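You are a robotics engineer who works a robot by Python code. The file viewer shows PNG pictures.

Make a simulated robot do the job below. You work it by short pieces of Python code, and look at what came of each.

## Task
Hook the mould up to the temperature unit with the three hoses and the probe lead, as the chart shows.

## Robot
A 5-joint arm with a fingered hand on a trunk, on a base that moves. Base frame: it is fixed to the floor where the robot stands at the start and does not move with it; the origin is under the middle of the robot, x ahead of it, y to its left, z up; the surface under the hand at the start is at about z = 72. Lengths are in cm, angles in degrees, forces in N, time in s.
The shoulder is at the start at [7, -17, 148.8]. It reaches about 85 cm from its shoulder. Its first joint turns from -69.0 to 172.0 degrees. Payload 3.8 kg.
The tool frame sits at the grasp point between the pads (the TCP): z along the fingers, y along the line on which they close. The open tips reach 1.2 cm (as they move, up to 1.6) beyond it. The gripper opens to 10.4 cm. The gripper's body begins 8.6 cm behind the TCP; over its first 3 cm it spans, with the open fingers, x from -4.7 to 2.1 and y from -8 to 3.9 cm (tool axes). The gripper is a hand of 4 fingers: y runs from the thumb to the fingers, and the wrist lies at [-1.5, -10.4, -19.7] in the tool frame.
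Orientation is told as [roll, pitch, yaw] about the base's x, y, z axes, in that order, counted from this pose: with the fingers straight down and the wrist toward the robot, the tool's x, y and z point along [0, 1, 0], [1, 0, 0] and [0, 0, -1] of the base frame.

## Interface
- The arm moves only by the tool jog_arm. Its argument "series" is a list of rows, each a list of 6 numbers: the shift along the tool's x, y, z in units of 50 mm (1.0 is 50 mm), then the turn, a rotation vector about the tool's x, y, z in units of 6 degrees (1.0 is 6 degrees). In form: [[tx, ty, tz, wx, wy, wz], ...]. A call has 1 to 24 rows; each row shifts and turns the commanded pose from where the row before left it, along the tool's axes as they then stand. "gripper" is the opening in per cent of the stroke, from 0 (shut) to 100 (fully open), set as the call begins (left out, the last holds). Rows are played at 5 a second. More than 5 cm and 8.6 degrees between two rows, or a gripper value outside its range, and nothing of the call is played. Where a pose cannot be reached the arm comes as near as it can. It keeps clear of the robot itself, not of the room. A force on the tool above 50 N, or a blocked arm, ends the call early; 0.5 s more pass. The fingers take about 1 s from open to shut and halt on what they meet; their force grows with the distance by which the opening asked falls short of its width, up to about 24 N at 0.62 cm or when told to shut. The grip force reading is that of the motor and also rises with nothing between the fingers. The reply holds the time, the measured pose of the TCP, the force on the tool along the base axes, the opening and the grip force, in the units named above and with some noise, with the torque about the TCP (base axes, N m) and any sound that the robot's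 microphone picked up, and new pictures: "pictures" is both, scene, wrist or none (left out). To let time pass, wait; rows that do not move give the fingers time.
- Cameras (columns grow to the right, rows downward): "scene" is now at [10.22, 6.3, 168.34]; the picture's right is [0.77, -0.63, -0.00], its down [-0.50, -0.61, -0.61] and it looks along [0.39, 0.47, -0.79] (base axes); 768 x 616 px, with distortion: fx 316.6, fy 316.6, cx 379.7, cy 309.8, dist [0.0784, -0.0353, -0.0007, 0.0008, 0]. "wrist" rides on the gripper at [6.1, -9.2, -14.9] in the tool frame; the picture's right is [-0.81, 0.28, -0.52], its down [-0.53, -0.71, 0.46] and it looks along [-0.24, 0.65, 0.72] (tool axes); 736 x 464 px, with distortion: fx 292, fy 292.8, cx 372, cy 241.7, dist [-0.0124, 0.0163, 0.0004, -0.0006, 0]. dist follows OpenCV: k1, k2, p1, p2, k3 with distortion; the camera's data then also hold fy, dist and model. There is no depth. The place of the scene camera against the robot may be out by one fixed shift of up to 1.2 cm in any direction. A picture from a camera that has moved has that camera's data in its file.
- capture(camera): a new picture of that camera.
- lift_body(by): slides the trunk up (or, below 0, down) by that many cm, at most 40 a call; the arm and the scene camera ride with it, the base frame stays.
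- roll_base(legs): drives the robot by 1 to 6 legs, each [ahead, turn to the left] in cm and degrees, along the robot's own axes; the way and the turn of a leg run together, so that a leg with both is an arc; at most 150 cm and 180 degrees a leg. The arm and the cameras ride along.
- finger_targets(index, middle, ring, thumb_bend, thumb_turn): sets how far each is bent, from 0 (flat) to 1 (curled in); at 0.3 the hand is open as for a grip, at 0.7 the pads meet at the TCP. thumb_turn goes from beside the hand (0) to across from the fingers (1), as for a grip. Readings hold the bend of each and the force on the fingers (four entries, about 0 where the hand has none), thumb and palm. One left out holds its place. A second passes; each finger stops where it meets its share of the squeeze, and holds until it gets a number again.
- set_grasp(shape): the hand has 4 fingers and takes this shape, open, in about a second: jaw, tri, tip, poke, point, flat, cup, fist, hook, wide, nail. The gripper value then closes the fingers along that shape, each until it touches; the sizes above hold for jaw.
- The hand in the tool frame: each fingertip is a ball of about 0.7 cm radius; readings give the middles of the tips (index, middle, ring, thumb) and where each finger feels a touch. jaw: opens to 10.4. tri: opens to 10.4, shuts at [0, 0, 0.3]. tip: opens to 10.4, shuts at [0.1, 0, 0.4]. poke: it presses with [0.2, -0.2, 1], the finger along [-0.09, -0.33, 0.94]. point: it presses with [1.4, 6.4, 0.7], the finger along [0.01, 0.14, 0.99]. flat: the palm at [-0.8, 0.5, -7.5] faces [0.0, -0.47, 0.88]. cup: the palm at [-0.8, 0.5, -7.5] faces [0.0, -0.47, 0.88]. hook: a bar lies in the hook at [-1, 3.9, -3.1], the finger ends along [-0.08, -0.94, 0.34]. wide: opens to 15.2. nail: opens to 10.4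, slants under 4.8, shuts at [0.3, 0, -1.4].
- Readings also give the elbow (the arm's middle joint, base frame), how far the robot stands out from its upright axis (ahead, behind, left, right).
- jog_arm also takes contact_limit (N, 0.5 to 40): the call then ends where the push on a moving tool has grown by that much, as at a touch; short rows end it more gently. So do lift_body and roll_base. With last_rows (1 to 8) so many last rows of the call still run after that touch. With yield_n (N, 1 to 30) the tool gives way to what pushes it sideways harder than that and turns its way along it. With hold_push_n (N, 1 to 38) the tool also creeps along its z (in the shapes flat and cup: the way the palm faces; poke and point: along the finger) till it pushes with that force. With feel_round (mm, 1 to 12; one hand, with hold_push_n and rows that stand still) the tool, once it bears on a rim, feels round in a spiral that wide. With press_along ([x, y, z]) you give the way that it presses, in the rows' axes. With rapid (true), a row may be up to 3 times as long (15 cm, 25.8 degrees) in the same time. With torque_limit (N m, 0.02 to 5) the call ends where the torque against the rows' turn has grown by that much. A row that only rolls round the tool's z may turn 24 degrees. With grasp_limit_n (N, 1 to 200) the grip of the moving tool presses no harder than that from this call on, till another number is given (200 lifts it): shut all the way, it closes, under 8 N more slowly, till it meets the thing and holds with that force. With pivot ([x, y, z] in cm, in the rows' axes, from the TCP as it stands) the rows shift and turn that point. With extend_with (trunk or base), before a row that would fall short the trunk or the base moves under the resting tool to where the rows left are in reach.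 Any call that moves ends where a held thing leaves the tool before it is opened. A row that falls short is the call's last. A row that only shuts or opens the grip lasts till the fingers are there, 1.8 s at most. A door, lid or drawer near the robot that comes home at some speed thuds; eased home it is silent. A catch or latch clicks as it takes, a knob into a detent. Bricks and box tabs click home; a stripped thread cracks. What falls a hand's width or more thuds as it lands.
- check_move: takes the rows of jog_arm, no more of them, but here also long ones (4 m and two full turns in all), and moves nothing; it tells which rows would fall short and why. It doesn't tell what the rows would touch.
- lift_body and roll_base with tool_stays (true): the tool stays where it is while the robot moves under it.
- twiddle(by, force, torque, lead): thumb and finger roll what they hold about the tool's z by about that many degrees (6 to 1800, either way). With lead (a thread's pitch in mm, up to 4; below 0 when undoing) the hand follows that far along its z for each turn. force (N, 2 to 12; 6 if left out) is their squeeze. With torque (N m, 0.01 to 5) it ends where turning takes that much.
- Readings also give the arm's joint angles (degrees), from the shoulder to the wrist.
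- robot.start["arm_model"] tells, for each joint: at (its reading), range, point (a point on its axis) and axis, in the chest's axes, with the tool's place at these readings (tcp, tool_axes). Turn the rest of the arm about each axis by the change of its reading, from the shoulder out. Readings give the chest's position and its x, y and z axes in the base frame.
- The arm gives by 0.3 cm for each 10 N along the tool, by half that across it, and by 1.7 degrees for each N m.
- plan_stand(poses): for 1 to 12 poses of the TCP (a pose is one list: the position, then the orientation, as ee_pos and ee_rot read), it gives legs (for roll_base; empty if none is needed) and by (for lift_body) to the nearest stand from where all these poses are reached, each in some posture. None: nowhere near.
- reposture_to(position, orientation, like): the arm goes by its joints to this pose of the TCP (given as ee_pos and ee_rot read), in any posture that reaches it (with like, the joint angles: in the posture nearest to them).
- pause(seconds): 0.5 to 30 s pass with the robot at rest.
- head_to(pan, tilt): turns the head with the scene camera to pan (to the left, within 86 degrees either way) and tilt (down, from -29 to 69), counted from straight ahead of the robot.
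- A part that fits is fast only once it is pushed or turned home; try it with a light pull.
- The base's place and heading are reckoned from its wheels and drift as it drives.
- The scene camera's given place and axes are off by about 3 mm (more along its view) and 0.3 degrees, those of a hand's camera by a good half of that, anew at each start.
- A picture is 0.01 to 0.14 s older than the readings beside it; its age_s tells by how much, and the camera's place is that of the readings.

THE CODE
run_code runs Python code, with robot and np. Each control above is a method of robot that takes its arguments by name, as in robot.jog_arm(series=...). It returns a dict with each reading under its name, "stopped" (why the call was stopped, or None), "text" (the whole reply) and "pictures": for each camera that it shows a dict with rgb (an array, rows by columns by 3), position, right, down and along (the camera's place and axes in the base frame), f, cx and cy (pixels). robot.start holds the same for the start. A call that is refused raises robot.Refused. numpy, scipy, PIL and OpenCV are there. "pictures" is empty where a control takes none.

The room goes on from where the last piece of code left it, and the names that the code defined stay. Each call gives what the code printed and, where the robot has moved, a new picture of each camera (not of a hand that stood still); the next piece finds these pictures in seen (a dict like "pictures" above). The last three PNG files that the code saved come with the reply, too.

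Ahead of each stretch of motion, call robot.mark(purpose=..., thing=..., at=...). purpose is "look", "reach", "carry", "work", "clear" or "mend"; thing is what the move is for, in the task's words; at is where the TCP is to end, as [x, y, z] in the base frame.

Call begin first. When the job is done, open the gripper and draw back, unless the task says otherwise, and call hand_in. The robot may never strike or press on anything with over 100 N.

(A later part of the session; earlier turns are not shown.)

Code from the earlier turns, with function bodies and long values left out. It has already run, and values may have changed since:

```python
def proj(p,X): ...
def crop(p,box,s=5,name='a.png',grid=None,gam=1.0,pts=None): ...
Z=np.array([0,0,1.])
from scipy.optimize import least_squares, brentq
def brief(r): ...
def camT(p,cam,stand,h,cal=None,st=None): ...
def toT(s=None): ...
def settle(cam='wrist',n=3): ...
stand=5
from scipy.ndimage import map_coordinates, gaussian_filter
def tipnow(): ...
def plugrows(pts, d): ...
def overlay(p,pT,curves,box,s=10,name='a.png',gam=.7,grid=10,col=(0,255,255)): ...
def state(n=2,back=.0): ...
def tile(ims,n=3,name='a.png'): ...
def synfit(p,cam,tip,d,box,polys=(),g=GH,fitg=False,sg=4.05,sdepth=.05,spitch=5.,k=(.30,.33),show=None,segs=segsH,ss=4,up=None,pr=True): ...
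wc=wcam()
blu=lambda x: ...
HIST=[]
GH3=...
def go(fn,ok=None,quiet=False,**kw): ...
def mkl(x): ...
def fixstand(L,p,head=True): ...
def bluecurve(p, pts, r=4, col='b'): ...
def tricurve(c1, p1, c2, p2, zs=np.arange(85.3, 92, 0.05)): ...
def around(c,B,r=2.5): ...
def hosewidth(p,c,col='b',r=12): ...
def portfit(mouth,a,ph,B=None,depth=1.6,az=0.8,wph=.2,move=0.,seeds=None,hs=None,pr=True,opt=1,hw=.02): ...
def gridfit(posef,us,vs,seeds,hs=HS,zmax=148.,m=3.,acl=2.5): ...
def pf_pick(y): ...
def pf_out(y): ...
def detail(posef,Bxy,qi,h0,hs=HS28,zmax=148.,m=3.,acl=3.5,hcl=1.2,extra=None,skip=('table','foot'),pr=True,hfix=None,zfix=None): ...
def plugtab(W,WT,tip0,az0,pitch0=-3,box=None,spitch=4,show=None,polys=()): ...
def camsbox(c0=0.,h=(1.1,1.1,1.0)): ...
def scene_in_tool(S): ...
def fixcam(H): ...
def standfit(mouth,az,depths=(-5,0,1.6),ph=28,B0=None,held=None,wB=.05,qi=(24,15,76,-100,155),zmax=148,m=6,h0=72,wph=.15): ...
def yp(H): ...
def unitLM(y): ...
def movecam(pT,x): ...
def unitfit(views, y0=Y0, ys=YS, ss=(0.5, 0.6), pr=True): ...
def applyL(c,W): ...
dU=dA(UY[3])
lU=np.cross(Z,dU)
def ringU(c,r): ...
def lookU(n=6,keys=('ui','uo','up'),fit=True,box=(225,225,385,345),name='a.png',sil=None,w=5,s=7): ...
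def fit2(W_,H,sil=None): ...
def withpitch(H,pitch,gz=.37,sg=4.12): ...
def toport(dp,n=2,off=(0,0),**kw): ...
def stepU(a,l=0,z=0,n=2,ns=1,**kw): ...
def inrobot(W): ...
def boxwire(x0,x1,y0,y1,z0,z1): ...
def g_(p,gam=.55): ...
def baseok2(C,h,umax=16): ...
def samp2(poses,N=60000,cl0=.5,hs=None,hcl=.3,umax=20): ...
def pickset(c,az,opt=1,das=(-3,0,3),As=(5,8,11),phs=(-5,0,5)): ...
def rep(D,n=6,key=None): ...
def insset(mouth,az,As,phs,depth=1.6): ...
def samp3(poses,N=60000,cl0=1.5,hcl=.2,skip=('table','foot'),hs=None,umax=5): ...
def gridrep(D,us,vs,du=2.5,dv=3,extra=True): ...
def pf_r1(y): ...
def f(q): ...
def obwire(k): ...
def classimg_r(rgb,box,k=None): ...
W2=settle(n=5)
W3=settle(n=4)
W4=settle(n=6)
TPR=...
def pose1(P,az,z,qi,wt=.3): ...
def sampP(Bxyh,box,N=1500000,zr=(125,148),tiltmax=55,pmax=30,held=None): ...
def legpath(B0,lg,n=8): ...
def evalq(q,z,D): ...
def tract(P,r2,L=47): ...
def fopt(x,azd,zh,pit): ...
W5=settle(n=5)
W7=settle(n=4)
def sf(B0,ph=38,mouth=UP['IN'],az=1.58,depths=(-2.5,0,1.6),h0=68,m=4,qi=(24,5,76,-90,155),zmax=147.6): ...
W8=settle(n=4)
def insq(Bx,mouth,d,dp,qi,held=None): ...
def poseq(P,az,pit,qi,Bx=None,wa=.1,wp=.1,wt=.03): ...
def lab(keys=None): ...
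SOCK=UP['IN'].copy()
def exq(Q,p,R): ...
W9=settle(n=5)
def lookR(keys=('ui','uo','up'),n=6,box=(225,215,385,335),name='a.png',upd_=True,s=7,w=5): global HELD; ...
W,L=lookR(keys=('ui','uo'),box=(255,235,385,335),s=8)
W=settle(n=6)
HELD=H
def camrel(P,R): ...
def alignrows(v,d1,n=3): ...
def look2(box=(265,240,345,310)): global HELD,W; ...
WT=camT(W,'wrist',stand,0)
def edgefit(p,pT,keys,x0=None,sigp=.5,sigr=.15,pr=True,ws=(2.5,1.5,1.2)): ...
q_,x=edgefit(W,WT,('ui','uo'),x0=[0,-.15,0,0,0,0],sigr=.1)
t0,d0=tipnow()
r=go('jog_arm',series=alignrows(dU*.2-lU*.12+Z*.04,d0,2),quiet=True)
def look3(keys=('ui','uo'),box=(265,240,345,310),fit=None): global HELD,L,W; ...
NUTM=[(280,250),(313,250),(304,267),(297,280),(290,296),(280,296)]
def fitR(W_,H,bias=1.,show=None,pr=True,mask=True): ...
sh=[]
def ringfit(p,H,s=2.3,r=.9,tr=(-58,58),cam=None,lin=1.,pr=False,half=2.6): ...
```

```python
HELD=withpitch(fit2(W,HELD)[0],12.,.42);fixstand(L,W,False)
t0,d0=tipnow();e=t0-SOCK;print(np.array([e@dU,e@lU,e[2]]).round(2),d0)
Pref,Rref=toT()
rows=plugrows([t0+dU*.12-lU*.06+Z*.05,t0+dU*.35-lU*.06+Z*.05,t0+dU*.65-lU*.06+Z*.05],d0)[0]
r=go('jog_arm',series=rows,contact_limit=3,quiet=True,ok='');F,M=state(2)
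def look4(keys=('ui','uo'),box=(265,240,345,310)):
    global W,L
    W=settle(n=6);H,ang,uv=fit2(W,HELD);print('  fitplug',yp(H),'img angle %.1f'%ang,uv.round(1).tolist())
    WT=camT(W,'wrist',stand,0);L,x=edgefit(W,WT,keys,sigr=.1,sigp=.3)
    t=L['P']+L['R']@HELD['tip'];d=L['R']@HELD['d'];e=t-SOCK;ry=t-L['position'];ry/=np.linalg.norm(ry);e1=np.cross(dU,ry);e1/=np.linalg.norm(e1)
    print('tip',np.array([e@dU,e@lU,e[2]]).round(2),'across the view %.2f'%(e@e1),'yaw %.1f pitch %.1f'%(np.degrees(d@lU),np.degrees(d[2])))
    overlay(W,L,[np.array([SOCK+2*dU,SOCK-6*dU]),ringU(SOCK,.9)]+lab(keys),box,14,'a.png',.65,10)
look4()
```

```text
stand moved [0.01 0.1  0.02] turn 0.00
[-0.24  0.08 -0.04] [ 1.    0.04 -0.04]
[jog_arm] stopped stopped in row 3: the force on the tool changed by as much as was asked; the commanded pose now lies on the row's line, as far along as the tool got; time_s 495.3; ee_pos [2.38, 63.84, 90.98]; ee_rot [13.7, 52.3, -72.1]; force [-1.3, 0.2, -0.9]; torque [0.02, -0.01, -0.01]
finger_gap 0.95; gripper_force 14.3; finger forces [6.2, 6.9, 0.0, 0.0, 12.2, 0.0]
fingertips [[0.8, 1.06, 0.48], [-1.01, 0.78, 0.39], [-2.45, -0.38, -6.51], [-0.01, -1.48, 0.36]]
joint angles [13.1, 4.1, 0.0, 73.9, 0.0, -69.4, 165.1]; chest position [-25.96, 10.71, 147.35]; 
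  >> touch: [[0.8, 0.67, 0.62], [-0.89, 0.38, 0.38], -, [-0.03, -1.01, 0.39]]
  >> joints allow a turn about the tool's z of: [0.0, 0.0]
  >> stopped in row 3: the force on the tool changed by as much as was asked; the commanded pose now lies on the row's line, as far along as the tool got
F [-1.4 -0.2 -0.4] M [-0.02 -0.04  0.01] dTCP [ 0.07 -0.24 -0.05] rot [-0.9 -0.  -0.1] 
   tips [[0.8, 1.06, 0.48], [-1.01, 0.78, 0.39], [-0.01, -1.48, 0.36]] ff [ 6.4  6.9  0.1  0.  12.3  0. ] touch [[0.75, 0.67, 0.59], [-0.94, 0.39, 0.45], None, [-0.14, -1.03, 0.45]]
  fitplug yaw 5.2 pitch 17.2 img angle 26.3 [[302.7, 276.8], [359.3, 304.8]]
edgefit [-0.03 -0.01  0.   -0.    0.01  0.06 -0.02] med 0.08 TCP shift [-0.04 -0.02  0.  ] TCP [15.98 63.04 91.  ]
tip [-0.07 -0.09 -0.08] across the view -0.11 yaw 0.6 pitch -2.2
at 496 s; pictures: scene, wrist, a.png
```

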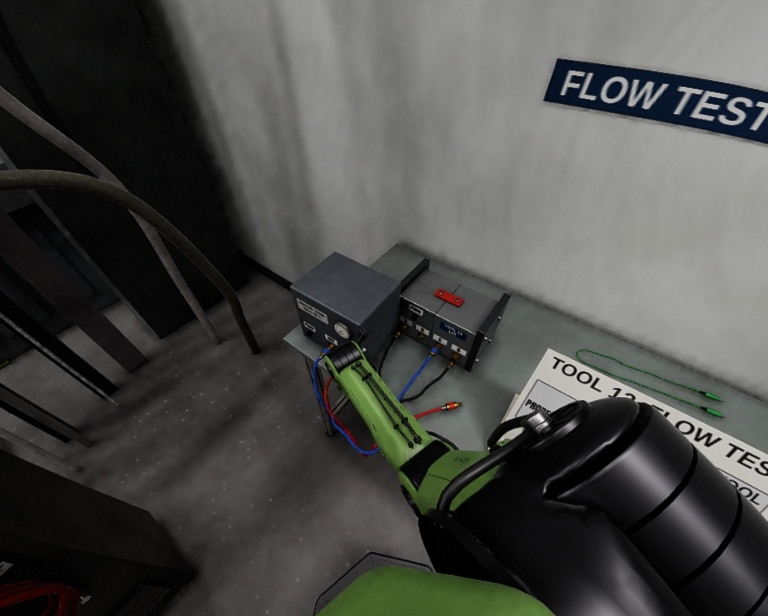

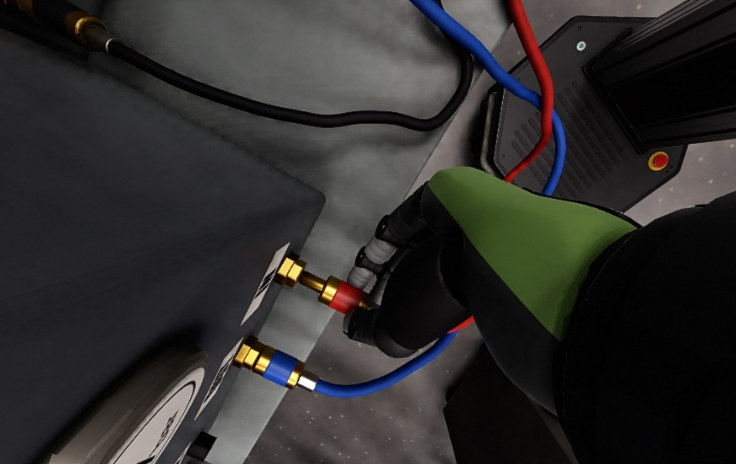

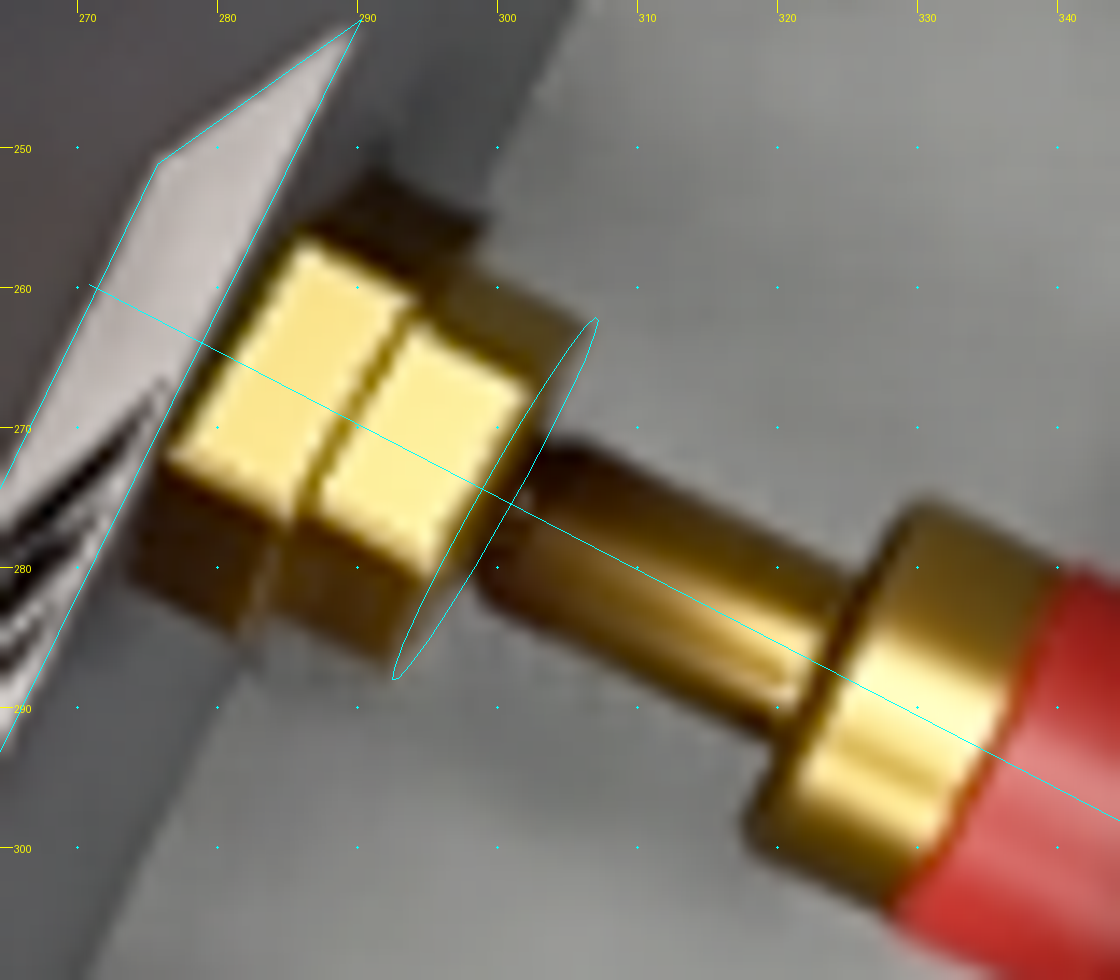

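```python
for i,(F,M,P,R,tp) in enumerate(HIST):
    if i>=len(HIST)-42: print(i,'F',F.round(1),'M',M.round(2),'P',P.round(2),'x',R[:,0].round(2),'phi %.0f'%np.degrees(np.arctan2(R[1,2],-R[2,2])),tp[[0,1,3]].round(2).tolist())
```

```text
0 F [-5.2  0.6  0.3] M [-0.01  0.05  0.  ] P [35.67 45.65 90.15] x [-0.97 -0.12 -0.21] phi 1 [[0.94, 0.99, 0.38], [-0.91, 0.97, 0.3], [0.03, -1.44, 0.25]]
1 F [-0.  -0.2 -0.3] M [ 0.02 -0.02 -0.01] P [35.33 45.47 90.13] x [-0.97 -0.12 -0.21] phi 0 [[0.81, 1.0, 0.39], [-0.91, 0.97, 0.3], [-0.16, -1.4, 0.28]]
2 F [-0.2 -0.4 -0.2] M [0.05 0.01 0.03] P [35.51 45.5  89.56] x [0.98 0.03 0.2 ] phi 16 [[0.94, 1.18, 0.35], [-0.91, 0.83, 0.28], [0.04, -1.61, 0.31]]
3 F [-3.2 -0.1 -0.8] M [ 0.02 -0.05 -0.01] P [35.78 45.32 89.66] x [0.98 0.04 0.2 ] phi 16 [[0.94, 1.18, 0.35], [-0.83, 0.86, 0.37], [0.04, -1.61, 0.31]]
4 F [-5.3 -0.8 -0.2] M [ 0.02 -0.01 -0.05] P [36.33 45.42 89.77] x [0.98 0.04 0.2 ] phi 16 [[0.72, 1.21, 0.44], [-0.94, 0.88, 0.36], [-0.08, -1.53, 0.35]]
5 F [-15.7  -2.8   1.4] M [ 0.01  0.08 -0.01] P [36.59 45.44 89.72] x [0.98 0.03 0.19] phi 15 [[0.72, 1.21, 0.44], [-0.96, 0.71, 0.39], [-0.32, -1.62, 0.31]]
6 F [-20.2  -2.5   0.3] M [-0.    0.1  -0.02] P [36.76 45.55 89.6 ] x [0.98 0.04 0.19] phi 15 [[0.72, 1.21, 0.44], [-0.96, 0.71, 0.39], [-0.36, -1.7, 0.28]]
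7 F [-18.4  -3.4  -0.2] M [ 0.04  0.01 -0.01] P [37.38 45.57 89.79] x [0.98 0.04 0.19] phi 15 [[0.72, 1.21, 0.44], [-0.96, 0.71, 0.39], [-0.28, -1.6, 0.27]]
8 F [ 0.8 -1.  -0.1] M [-0.01  0.03 -0.  ] P [37.25 45.54 89.86] x [0.98 0.04 0.19] phi 16 [[0.91, 1.33, 0.35], [-0.98, 0.86, 0.39], [-0.18, -1.57, 0.28]]
9 F [ 4.3 -1.  -0.1] M [-0.01  0.03  0.02] P [37.02 45.65 89.74] x [0.98 0.04 0.2 ] phi 16 [[0.91, 1.33, 0.35], [-0.96, 0.81, 0.41], [-0.04, -1.51, 0.29]]
10 F [-2.9 -0.6 -1. ] M [ 0.01 -0.02  0.05] P [15.74 69.65 90.95] x [ 0.98 -0.15  0.12] phi 39 [[0.99, 1.12, 0.49], [-0.86, 0.99, 0.42], [0.04, -1.49, 0.24]]
11 F [-3.1 -0.6 -0.4] M [-0.02 -0.01  0.04] P [15.77 69.66 90.96] x [ 0.98 -0.15  0.12] phi 39 [[0.91, 1.12, 0.44], [-0.86, 0.99, 0.42], [0.04, -1.49, 0.24]]
12 F [-0.1 -0.2 -0.5] M [ 0.   -0.03  0.05] P [15.55 69.64 90.9 ] x [ 0.98 -0.15  0.12] phi 39 [[0.83, 1.11, 0.38], [-0.82, 0.91, 0.44], [0.23, -1.49, 0.25]]
13 F [-0.6 -0.2 -0.4] M [ 0.02 -0.02 -0.02] P [15.86 69.73 91.01] x [ 0.98 -0.15  0.16] phi 45 [[0.83, 1.11, 0.38], [-0.82, 0.91, 0.44], [0.23, -1.49, 0.25]]
14 F [-8.2 -1.7 -1.7] M [ 0.   -0.05 -0.05] P [16.17 69.56 91.01] x [ 0.97 -0.15  0.17] phi 46 [[0.9, 1.14, 0.4], [-0.73, 0.99, 0.43], [-0.07, -1.52, 0.3]]
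15 F [-11.1  -2.5   0.3] M [0.03 0.07 0.03] P [16.68 70.   90.94] x [ 0.97 -0.15  0.17] phi 45 [[0.9, 1.14, 0.4], [-0.73, 0.99, 0.43], [0.01, -1.5, 0.3]]
16 F [-20.2  -3.2   0.2] M [ 0.05  0.11 -0.07] P [16.89 69.67 91.06] x [ 0.97 -0.14  0.17] phi 44 [[0.9, 1.14, 0.4], [-0.85, 0.92, 0.4], [-0.11, -1.49, 0.16]]
17 F [-24.5  -4.7  -0.1] M [ 0.05  0.13 -0.07] P [16.98 69.62 91.08] x [ 0.97 -0.14  0.17] phi 43 [[0.9, 1.14, 0.4], [-0.88, 0.93, 0.33], [-0.31, -1.51, 0.2]]
18 F [-22.4  -5.8  -1.4] M [ 0.02  0.1  -0.08] P [17.34 69.52 91.12] x [ 0.98 -0.14  0.17] phi 43 [[0.9, 1.14, 0.4], [-0.88, 0.93, 0.33], [-0.23, -1.41, 0.2]]
19 F [-21.8  -5.7  -1.3] M [ 0.06  0.05 -0.07] P [17.64 69.48 91.29] x [ 0.98 -0.14  0.17] phi 42 [[0.9, 1.14, 0.4], [-0.91, 1.01, 0.25], [-0.23, -1.41, 0.2]]
20 F [ 4.4 -2.5  1.2] M [-0.03  0.08  0.07] P [17.42 69.48 91.3 ] x [ 0.97 -0.16  0.17] phi 45 [[1.04, 1.11, 0.35], [-0.88, 0.89, 0.32], [0.02, -1.5, 0.19]]
21 F [-3.2  0.   0.3] M [ 0.01  0.05 -0.05] P [15.91 62.96 90.96] x [ 0.99 -0.07  0.09] phi 42 [[0.78, 1.12, 0.45], [-0.82, 0.95, 0.39], [-0.08, -1.45, 0.26]]
22 F [-3.3  0.3 -0.2] M [ 0.  0. -0.] P [15.94 62.98 90.95] x [ 0.99 -0.07  0.09] phi 42 [[0.76, 1.06, 0.34], [-0.88, 0.95, 0.39], [-0.08, -1.45, 0.26]]
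23 F [-3.  -0.6  0.1] M [ 0.02 -0.    0.01] P [15.89 63.13 91.25] x [ 0.99 -0.09  0.09] phi 42 [[0.81, 1.2, 0.38], [-1.01, 0.78, 0.39], [-0.01, -1.48, 0.36]]
24 F [-1.4 -0.2 -0.4] M [-0.02 -0.04  0.01] P [15.87 62.95 90.98] x [ 0.99 -0.09  0.14] phi 53 [[0.8, 1.06, 0.48], [-1.01, 0.78, 0.39], [-0.01, -1.48, 0.36]]
at 496 s; pictures: none, as the robot has not moved
```

```python
F,M=stepU(.6,l=.2,n=3,ns=2,contact_limit=9)
look4()
```

```text
STOP stopped in row 3: the force on the tool changed by as much as was asked; the commanded pose now lies on the row's line, as far along as the tool got
F [-4.7 -0.7 -0.5] M [ 0.02 -0.02  0.01] dTCP [ 0.16 -0.24 -0.04] rot [-1.8  0.1 -0.1] 
   tips [[0.8, 1.06, 0.48], [-1.01, 0.78, 0.39], [-0.11, -1.5, 0.31]] ff [ 6.7  7.7  0.   0.  12.6  0. ] touch [[0.8, 0.66, 0.61], [-0.93, 0.32, 0.39], None, [-0.15, -1.0, 0.37]]
  fitplug yaw 4.8 pitch 17.0 img angle 26.1 [[303.7, 277.9], [360.4, 305.6]]
edgefit [-0.04  0.01  0.03 -0.    0.    0.07  0.03] med 0.08 TCP shift [-0.05  0.    0.03] TCP [16.07 63.03 91.03]
tip [ 0.01 -0.08 -0.08] across the view -0.11 yaw 0.8 pitch -2.5
at 499 s; pictures: scene, wrist, a.png
```

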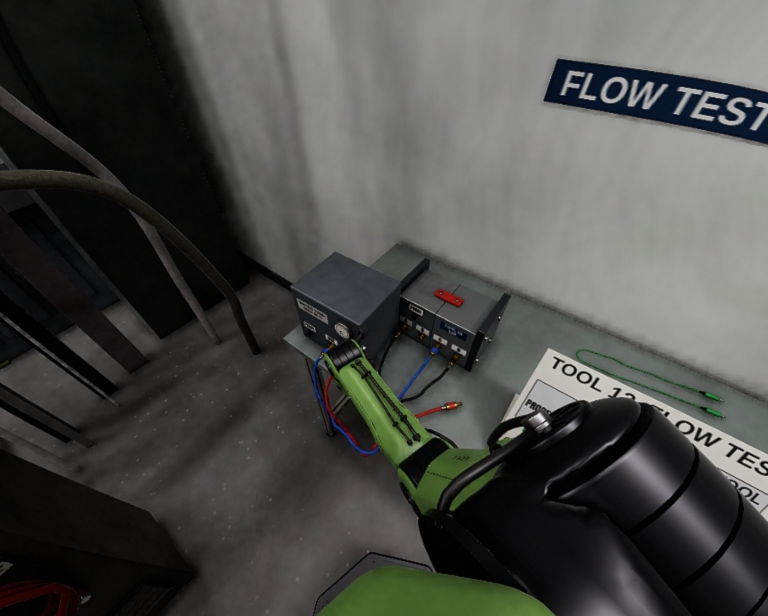

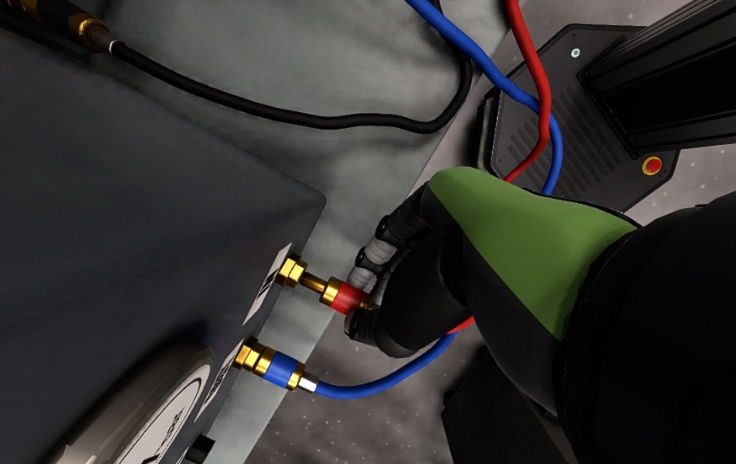

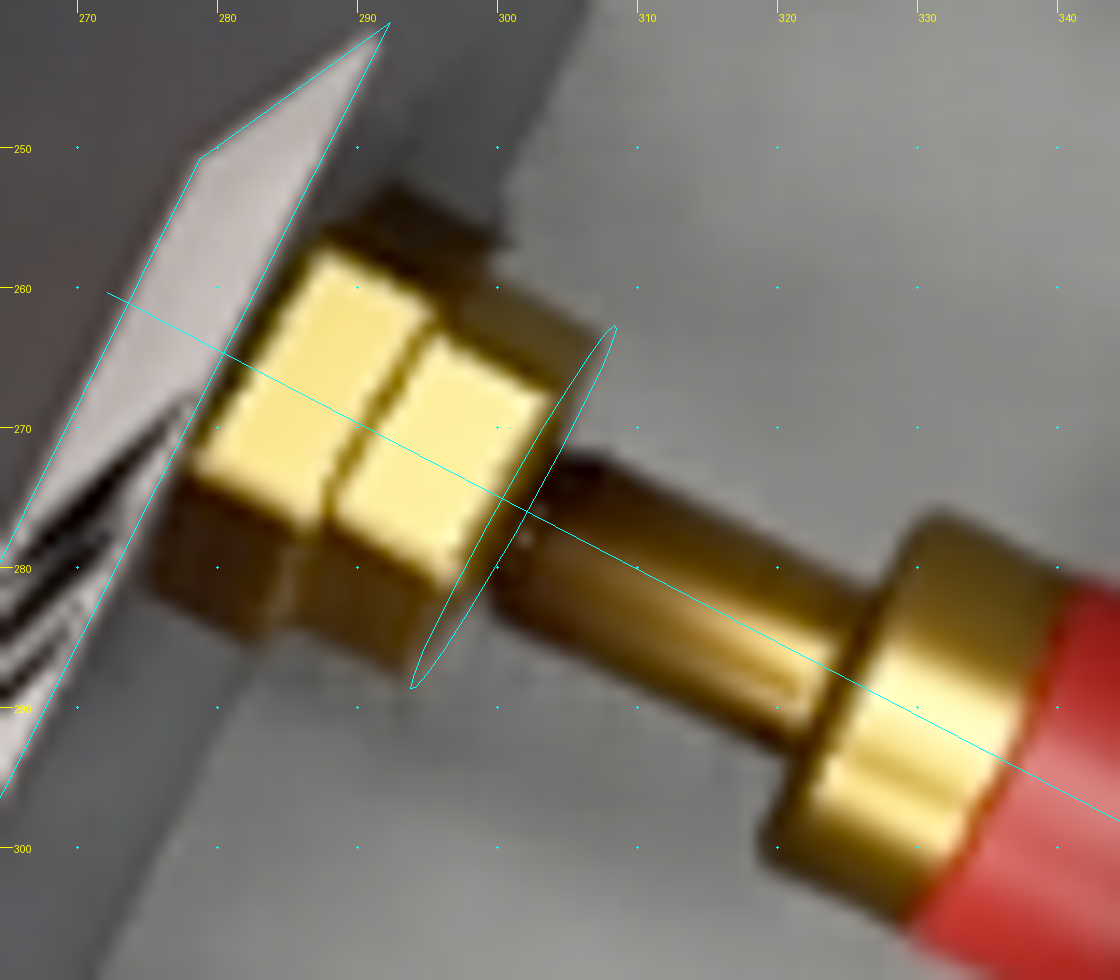

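```python
HELD=withpitch(fit2(W,HELD)[0],14.5,.55);print(yp(HELD),HELD['tip'])
t0,d0=tipnow();e=t0-SOCK;print(np.array([e@dU,e@lU,e[2]]).round(2),d0)
rows=plugrows([t0-dU*.3,t0-dU*.5-lU*.08+Z*.18,t0-dU*.5-lU*.17+Z*.36],d0)[0]
r=go('jog_arm',series=rows,quiet=True);brief(r)
look4();H=withpitch(fit2(W,HELD)[0],14.5,.55);e=L['P']+L['R']@H['tip']-SOCK;print(np.array([e@dU,e@lU,e[2]]).round(2),ringfit(W,withpitch(H,8.,.37)))
```

```text
yaw 3.5 pitch 14.5 [3.74 0.08 1.58]
[-0.13  0.18 -0.33] [ 0.99  0.08 -0.06]
stopped None; time_s 499.7; ee_pos [2.24, 63.59, 91.13]; ee_rot [13.7, 52.4, -71.9]; force [0.4, 0.8, -0.7]; torque [-0.02, 0.01, -0.02]
finger_gap 0.92; gripper_force 14.0; finger forces [5.9, 7.1, 0.0, 0.1, 12.2, 0.0]
fingertips [[0.83, 1.09, 0.41], [-1.01, 0.78, 0.39], [-2.45, -0.38, -6.51], [-0.01, -1.49, 0.28]]
joint angles [12.6, 4.0, 0.0, 75.2, 0.0, -70.1, 165.0]; chest position [-25.92, 10.72, 147.37]; 
  >> touch: [[0.8, 0.73, 0.6], [-0.85, 0.36, 0.41], -, [-0.11, -1.01, 0.36]]
  >> joints allow a turn about the tool's z of: [0.0, 0.0]
  fitplug yaw 4.1 pitch 16.7 img angle 25.5 [[302.4, 277.9], [359.1, 305.0]]
edgefit [-0.02  0.02  0.06 -0.    0.    0.08  0.01] med 0.08 TCP shift [-0.03  0.02  0.06] TCP [15.79 62.93 91.3 ]
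tip [-0.45  0.11  0.01] across the view 0.10 yaw 3.2 pitch -3.3
[-0.38  0.12  0.06] (-13.473594596059407, 0.6563680666786853, 0.3260181142734392)
at 500 s; pictures: scene, wrist, a.png
```

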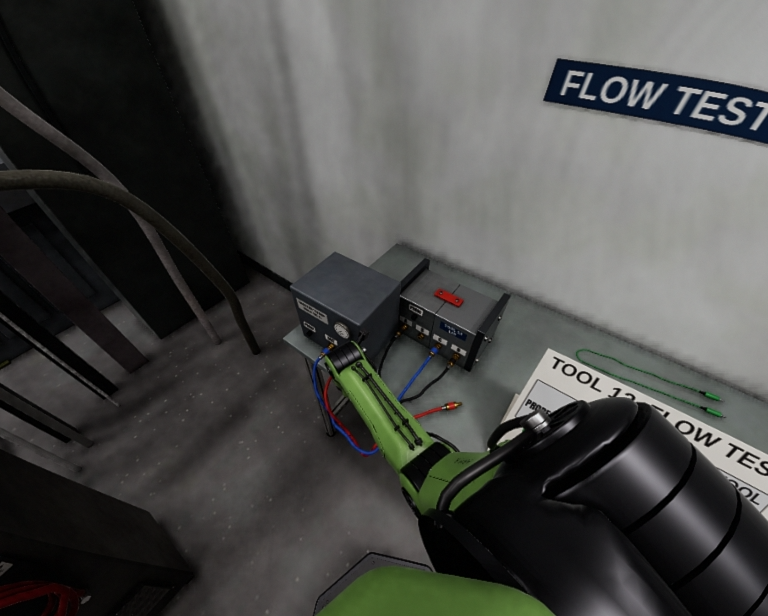

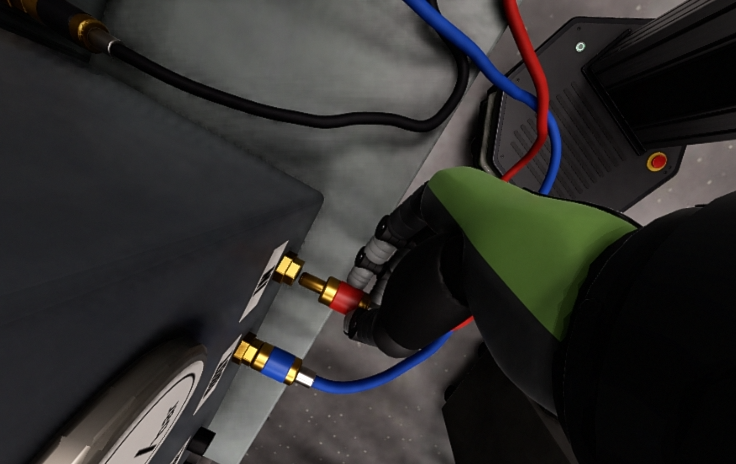

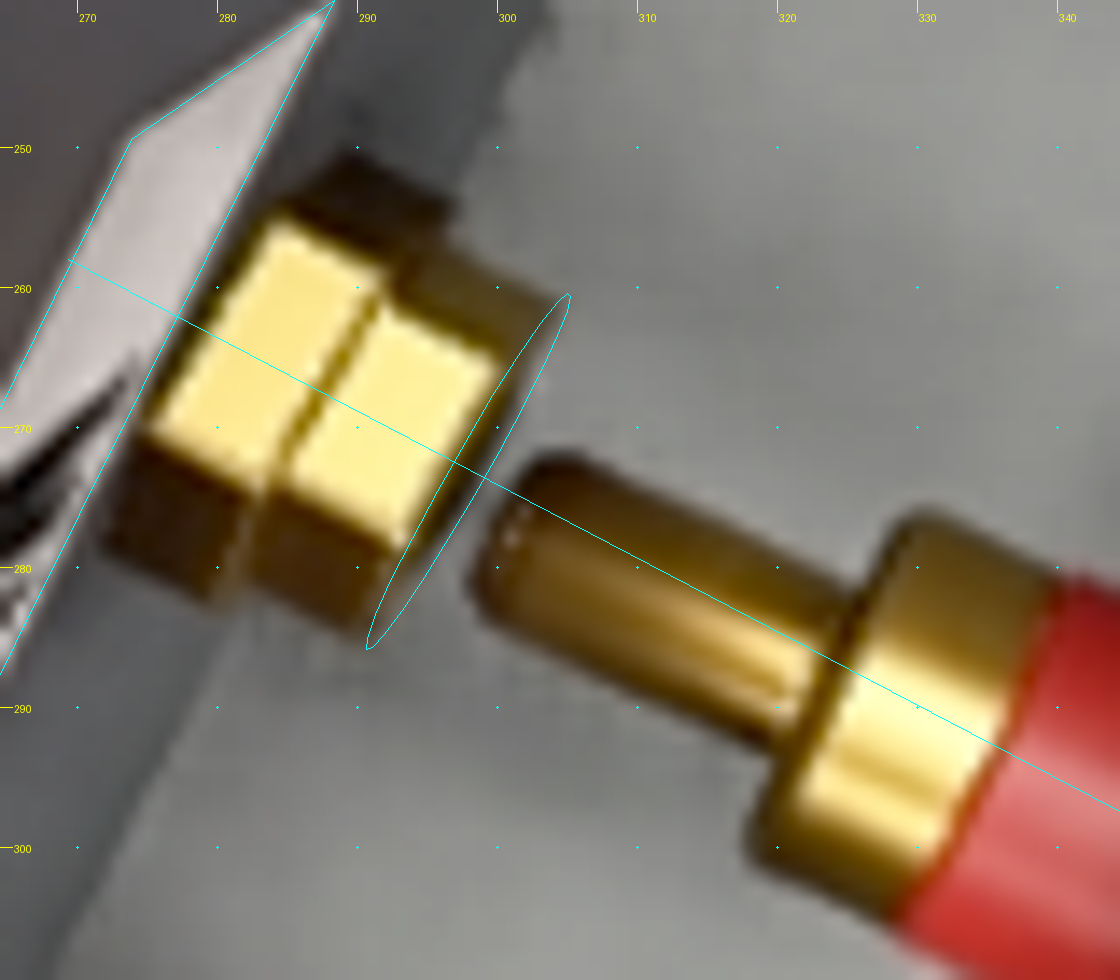

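```python
HELD=withpitch(fit2(W,HELD)[0],16,.55);fixstand(L,W,False)
t0,d0=tipnow();e=t0-SOCK;print(np.array([e@dU,e@lU,e[2]]).round(2),d0)
rows=plugrows([t0+dU*.1-lU*.15+Z*.04,t0+dU*.22-lU*.16+Z*.04],d0)[0]
r=go('jog_arm',series=rows,quiet=True);brief(r)
look4()
```

```text
stand moved [-0.03  0.02  0.06] turn 0.00
[-0.37  0.17 -0.05] [ 0.99  0.1  -0.08]
stopped None; time_s 500.5; ee_pos [2.52, 63.66, 91.45]; ee_rot [13.6, 51.7, -72.0]; force [-0.1, 0.5, -0.1]; torque [0.0, -0.01, 0.0]
finger_gap 0.92; gripper_force 13.7; finger forces [5.9, 7.2, 0.0, 0.0, 12.2, 0.0]
fingertips [[0.83, 1.09, 0.41], [-1.01, 0.78, 0.39], [-2.45, -0.38, -6.51], [-0.01, -1.49, 0.28]]
joint angles [12.9, 4.2, 0.0, 75.3, 0.0, -71.1, 164.8]; chest position [-25.9, 10.73, 147.37]; 
  >> touch: [[0.75, 0.65, 0.52], [-0.9, 0.38, 0.39], -, [-0.13, -0.99, 0.43]]
  >> joints allow a turn about the tool's z of: [0.0, 0.0]
  fitplug yaw 3.9 pitch 16.4 img angle 25.5 [[302.3, 277.9], [359.2, 305.0]]
edgefit [ 0.    0.03 -0.   -0.    0.01  0.11 -0.02] med 0.08 TCP shift [-0.01  0.02 -0.  ] TCP [16.05 62.83 91.4 ]
tip [-0.12  0.06  0.05] across the view 0.07 yaw 4.2 pitch -4.2
at 501 s; pictures: scene, wrist, a.png
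```

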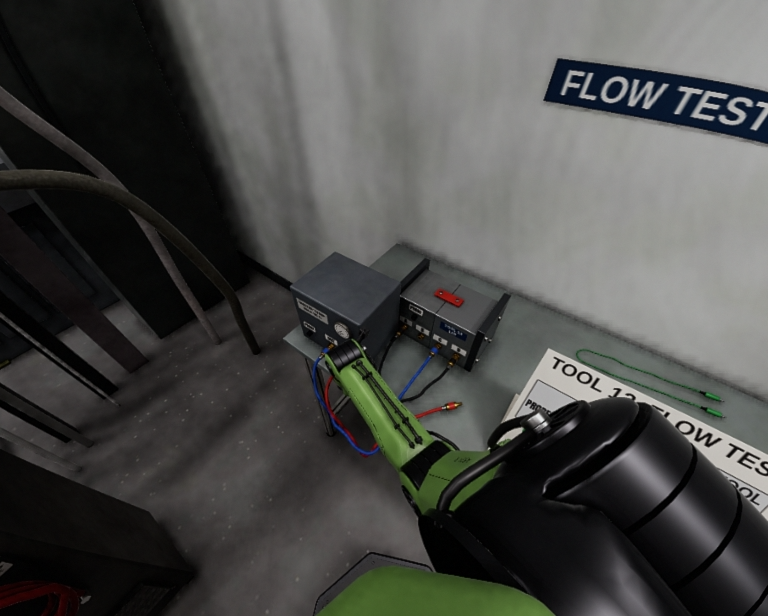

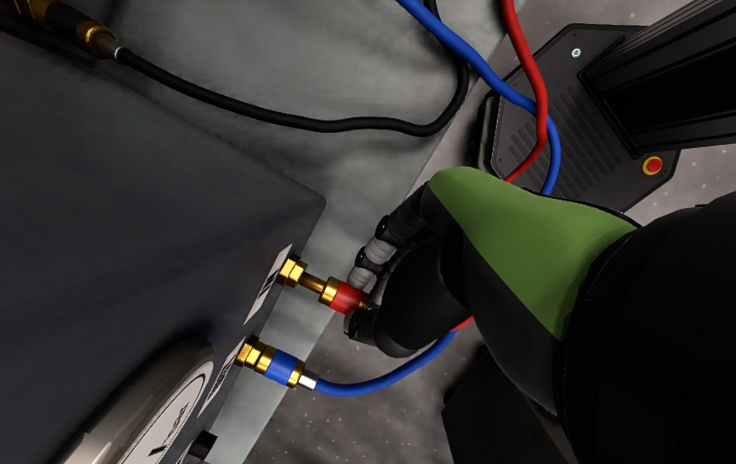

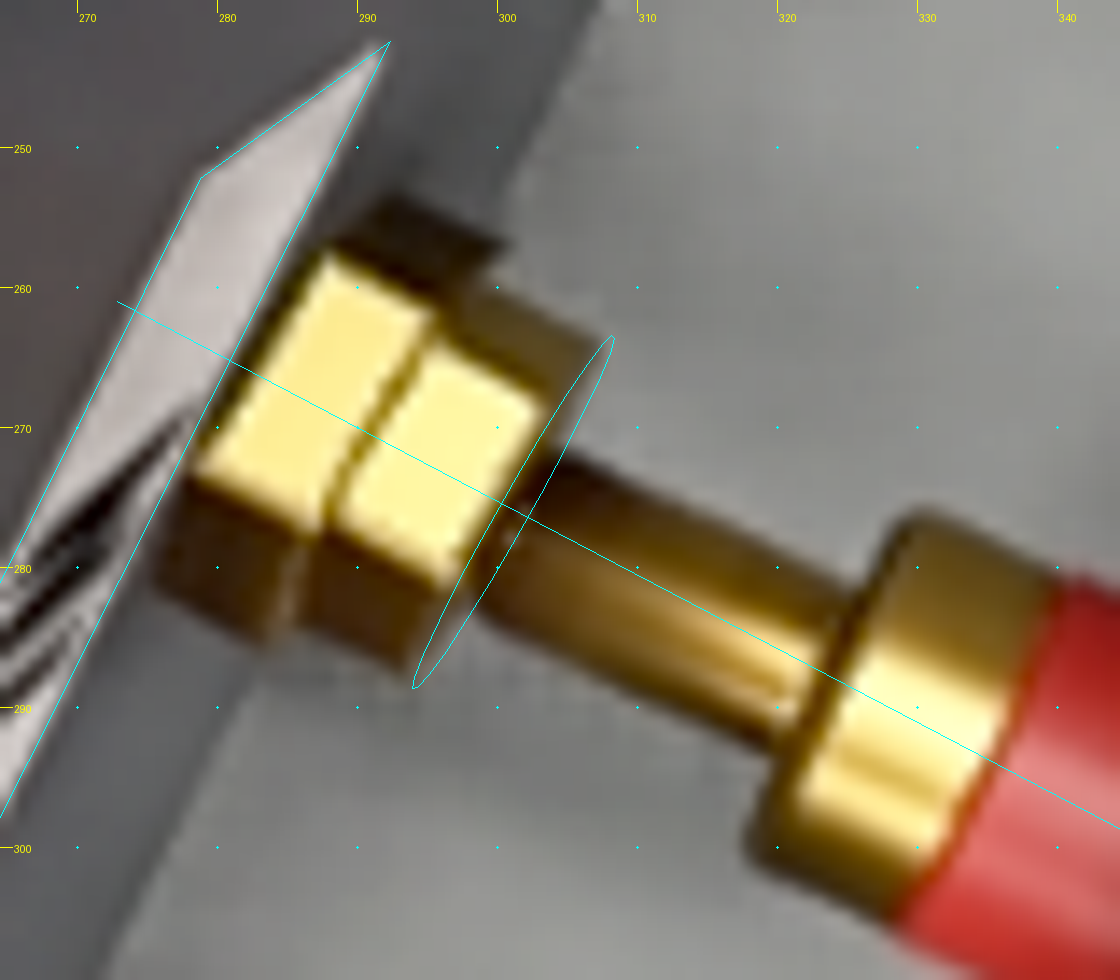

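```python
F,M=stepU(.7,l=.05,z=-.03,n=3,ns=2,contact_limit=13)
look4()
```

```text
F [-4.3 -1.2 -0.3] M [ 0.02 -0.   -0.  ] dTCP [ 0.72 -0.47  0.38] rot [-2.8 -0.1 -0. ] 
   tips [[0.8, 1.13, 0.38], [-1.01, 0.78, 0.39], [-0.08, -1.52, 0.3]] ff [ 6.8  7.7  0.   0.  12.3  0. ] touch [[0.77, 0.61, 0.62], [-0.84, 0.43, 0.44], None, [-0.03, -0.93, 0.35]]
  fitplug yaw 4.1 pitch 15.4 img angle 26.2 [[303.3, 277.5], [359.8, 305.3]]
edgefit [ 0.02 -0.01  0.19  0.    0.    0.05 -0.01] med 0.13 TCP shift [ 0.02 -0.01  0.19] TCP [16.52 62.82 91.5 ]
tip [0.35 0.02 0.12] across the view 0.06 yaw 4.1 pitch -4.4
at 503 s; pictures: scene, wrist, a.png
```

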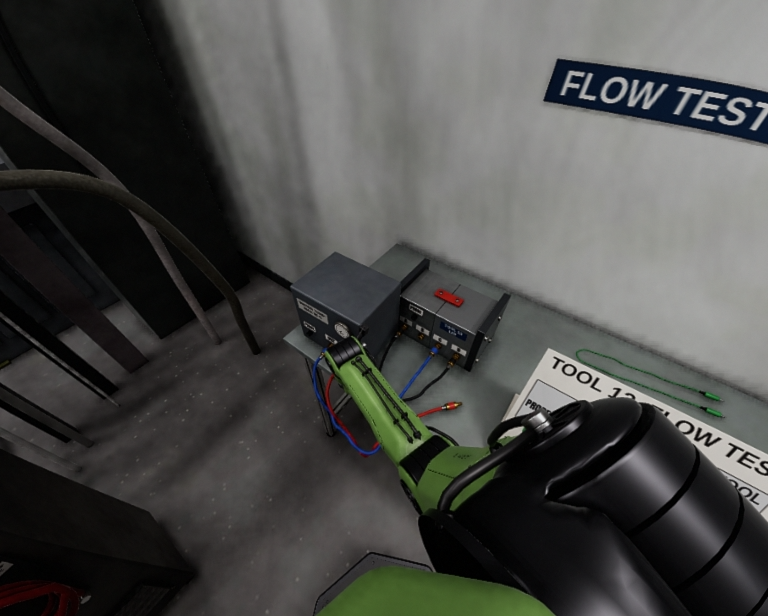

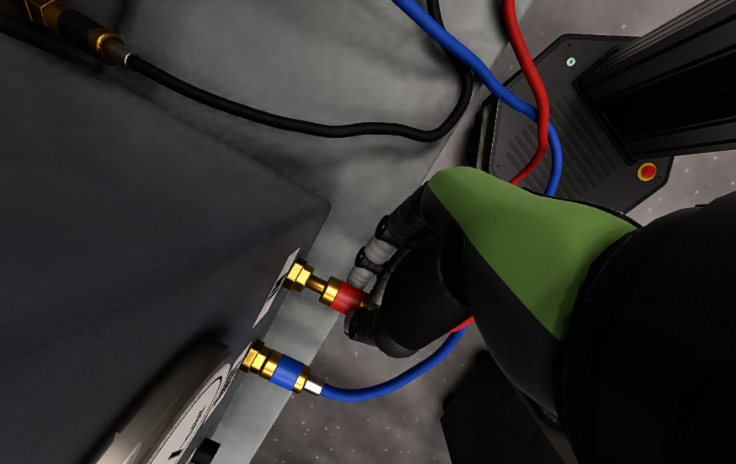

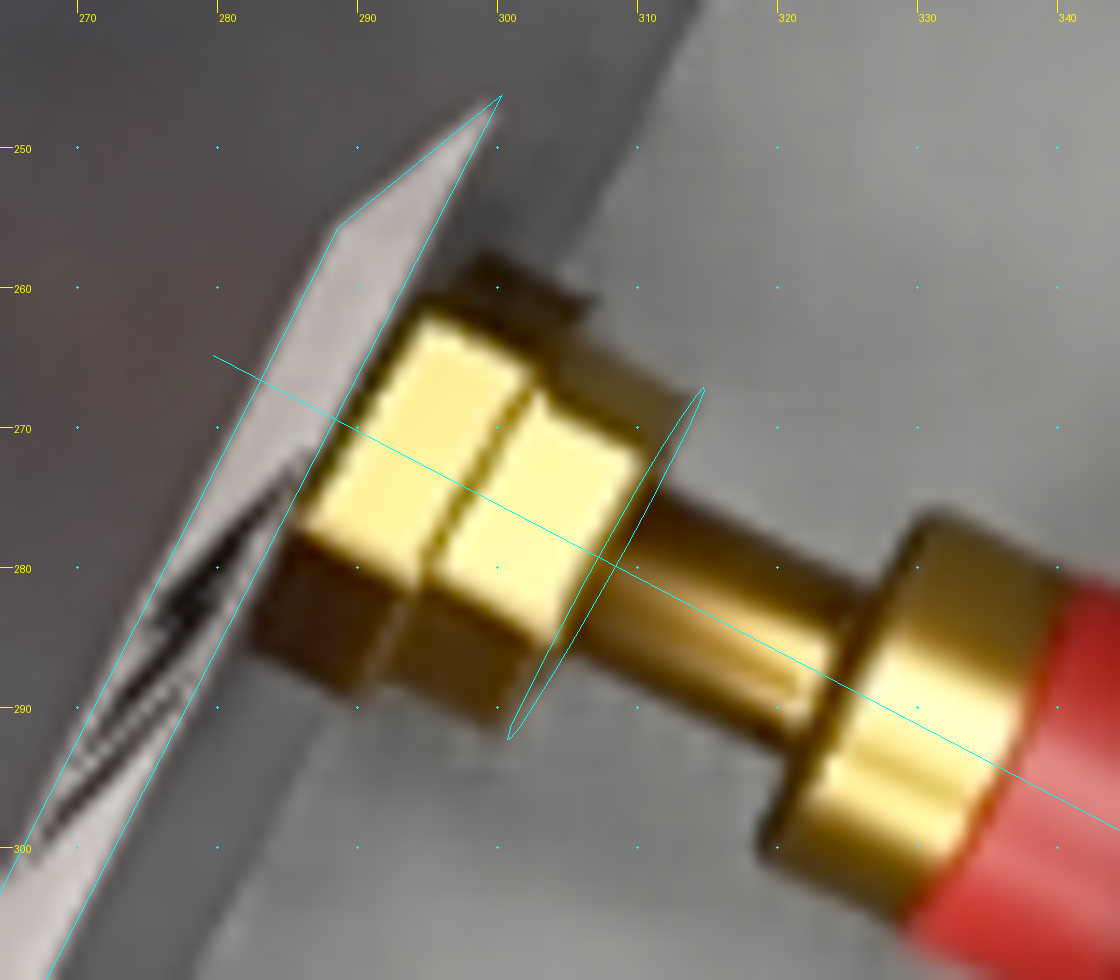

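```python
F,M=stepU(.6,l=.22,z=-.25,n=3,ns=2,contact_limit=14)
look4(box=(280,245,360,315));print(camrel(*toT()))
```

```text
F [-7.1 -1.8  1. ] M [ 0.01  0.02 -0.02] dTCP [ 1.06 -0.23  0.03] rot [-3.7 -0.3  0.1] 
   tips [[0.8, 1.13, 0.38], [-1.01, 0.78, 0.39], [-0.08, -1.52, 0.3]] ff [ 7.4  7.6  0.1  0.  13.6  0. ] touch [[0.8, 0.66, 0.58], [-0.85, 0.41, 0.48], None, [-0.09, -1.0, 0.42]]
  fitplug yaw 4.6 pitch 11.7 img angle 28.4 [[303.7, 275.6], [359.6, 305.9]]
edgefit [-0.04 -0.03  0.09  0.   -0.01 -0.01  0.01] med 0.23 TCP shift [-0.04 -0.03  0.09] TCP [17.   63.03 91.26]
tip [ 0.83  0.22 -0.12] across the view 0.16 yaw 4.1 pitch -4.4
[[1.44, 1.16, -2.41], [1.12, 2.49, -2.7]]
at 505 s; pictures: scene, wrist, a.png
```

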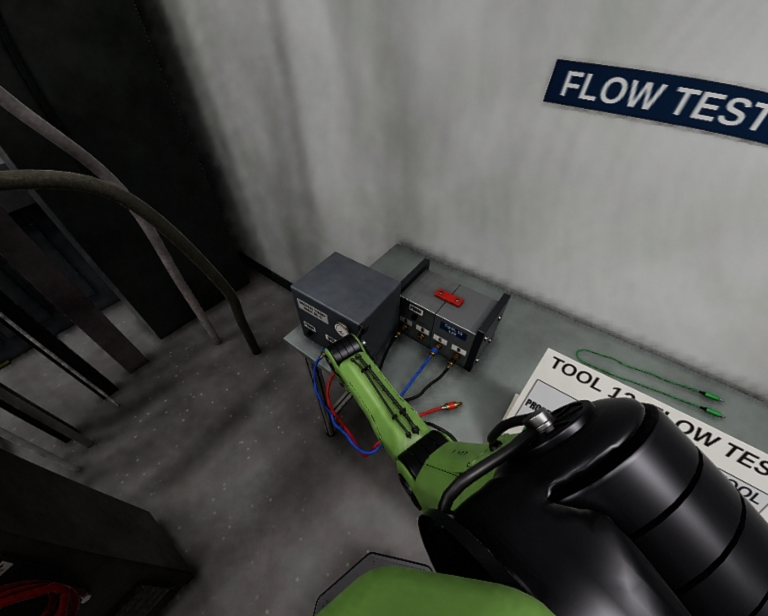

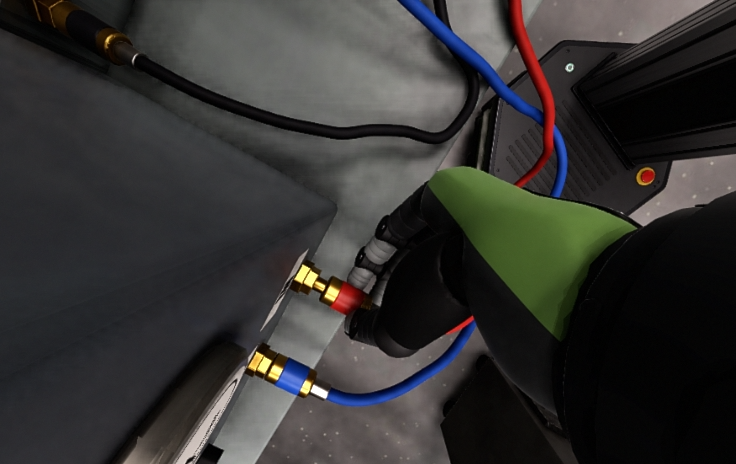

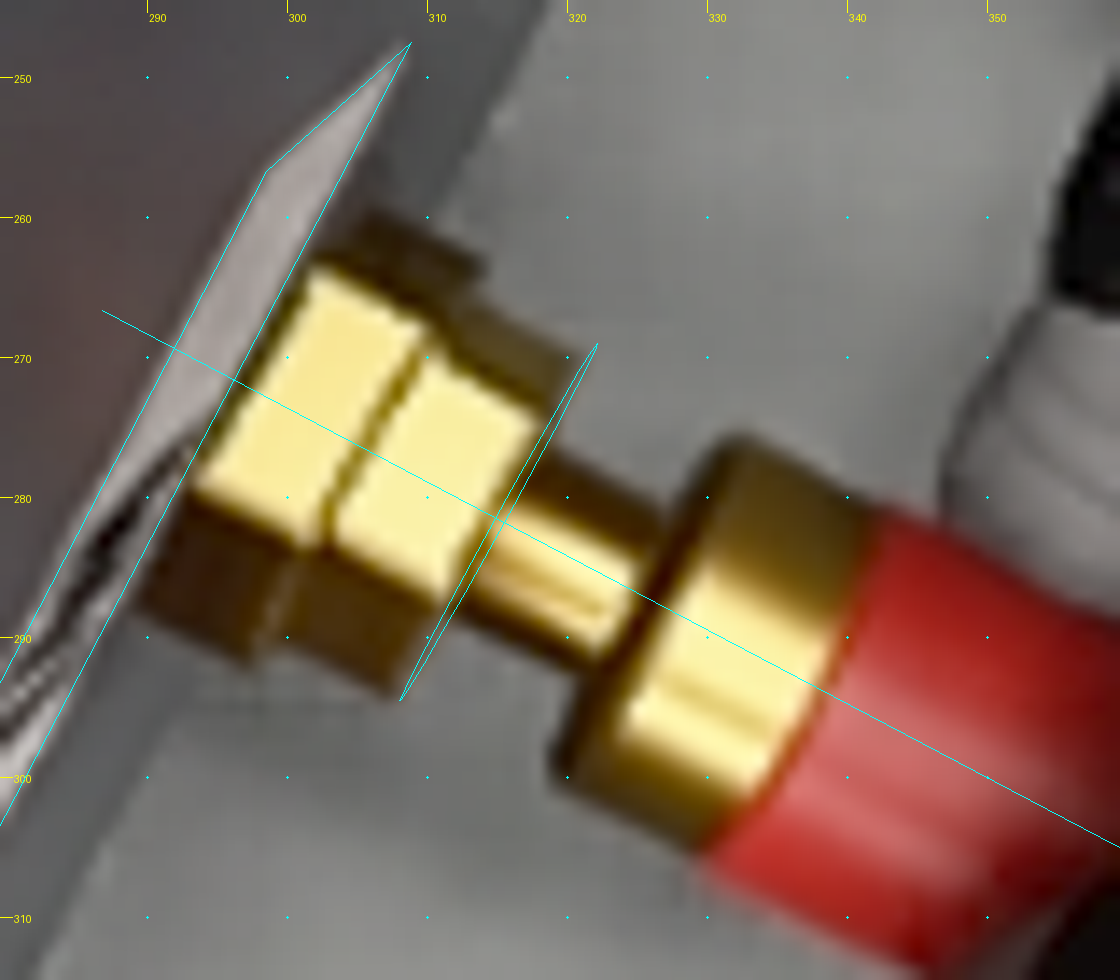

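```python
Pn,Rn=L['P'],L['R'];print('port axis in the tool',yp({'d':Rn.T@dU}),(Rn.T@(SOCK+dU*((Pn-SOCK)@dU)-Pn)).round(2))
F,M=stepU(.85,l=.03,z=.0,n=3,ns=2)
W=settle(n=3);crop(W,(280,245,380,325),10,'a.png',10,.65);print(camrel(*toT()))
```

```text
port axis in the tool yaw 3.0 pitch 10.0 [-0.13 -0.07  0.74]
F [-16.8  -3.4   0.5] M [ 0.01  0.06 -0.04] dTCP [ 1.27 -0.35  0.07] rot [-5.2 -0.1  0.6] 
   tips [[0.8, 1.13, 0.38], [-1.01, 0.78, 0.39], [-0.08, -1.59, 0.3]] ff [ 7.4 11.6  0.   0.1 14.2  0. ] touch [[0.87, 0.58, 0.57], [-0.77, 0.56, 0.43], None, [-0.26, -1.07, 0.46]]
[[1.14, 1.37, -1.96], [0.82, 2.7, -2.21]]
at 507 s; pictures: scene, wrist, a.png
```

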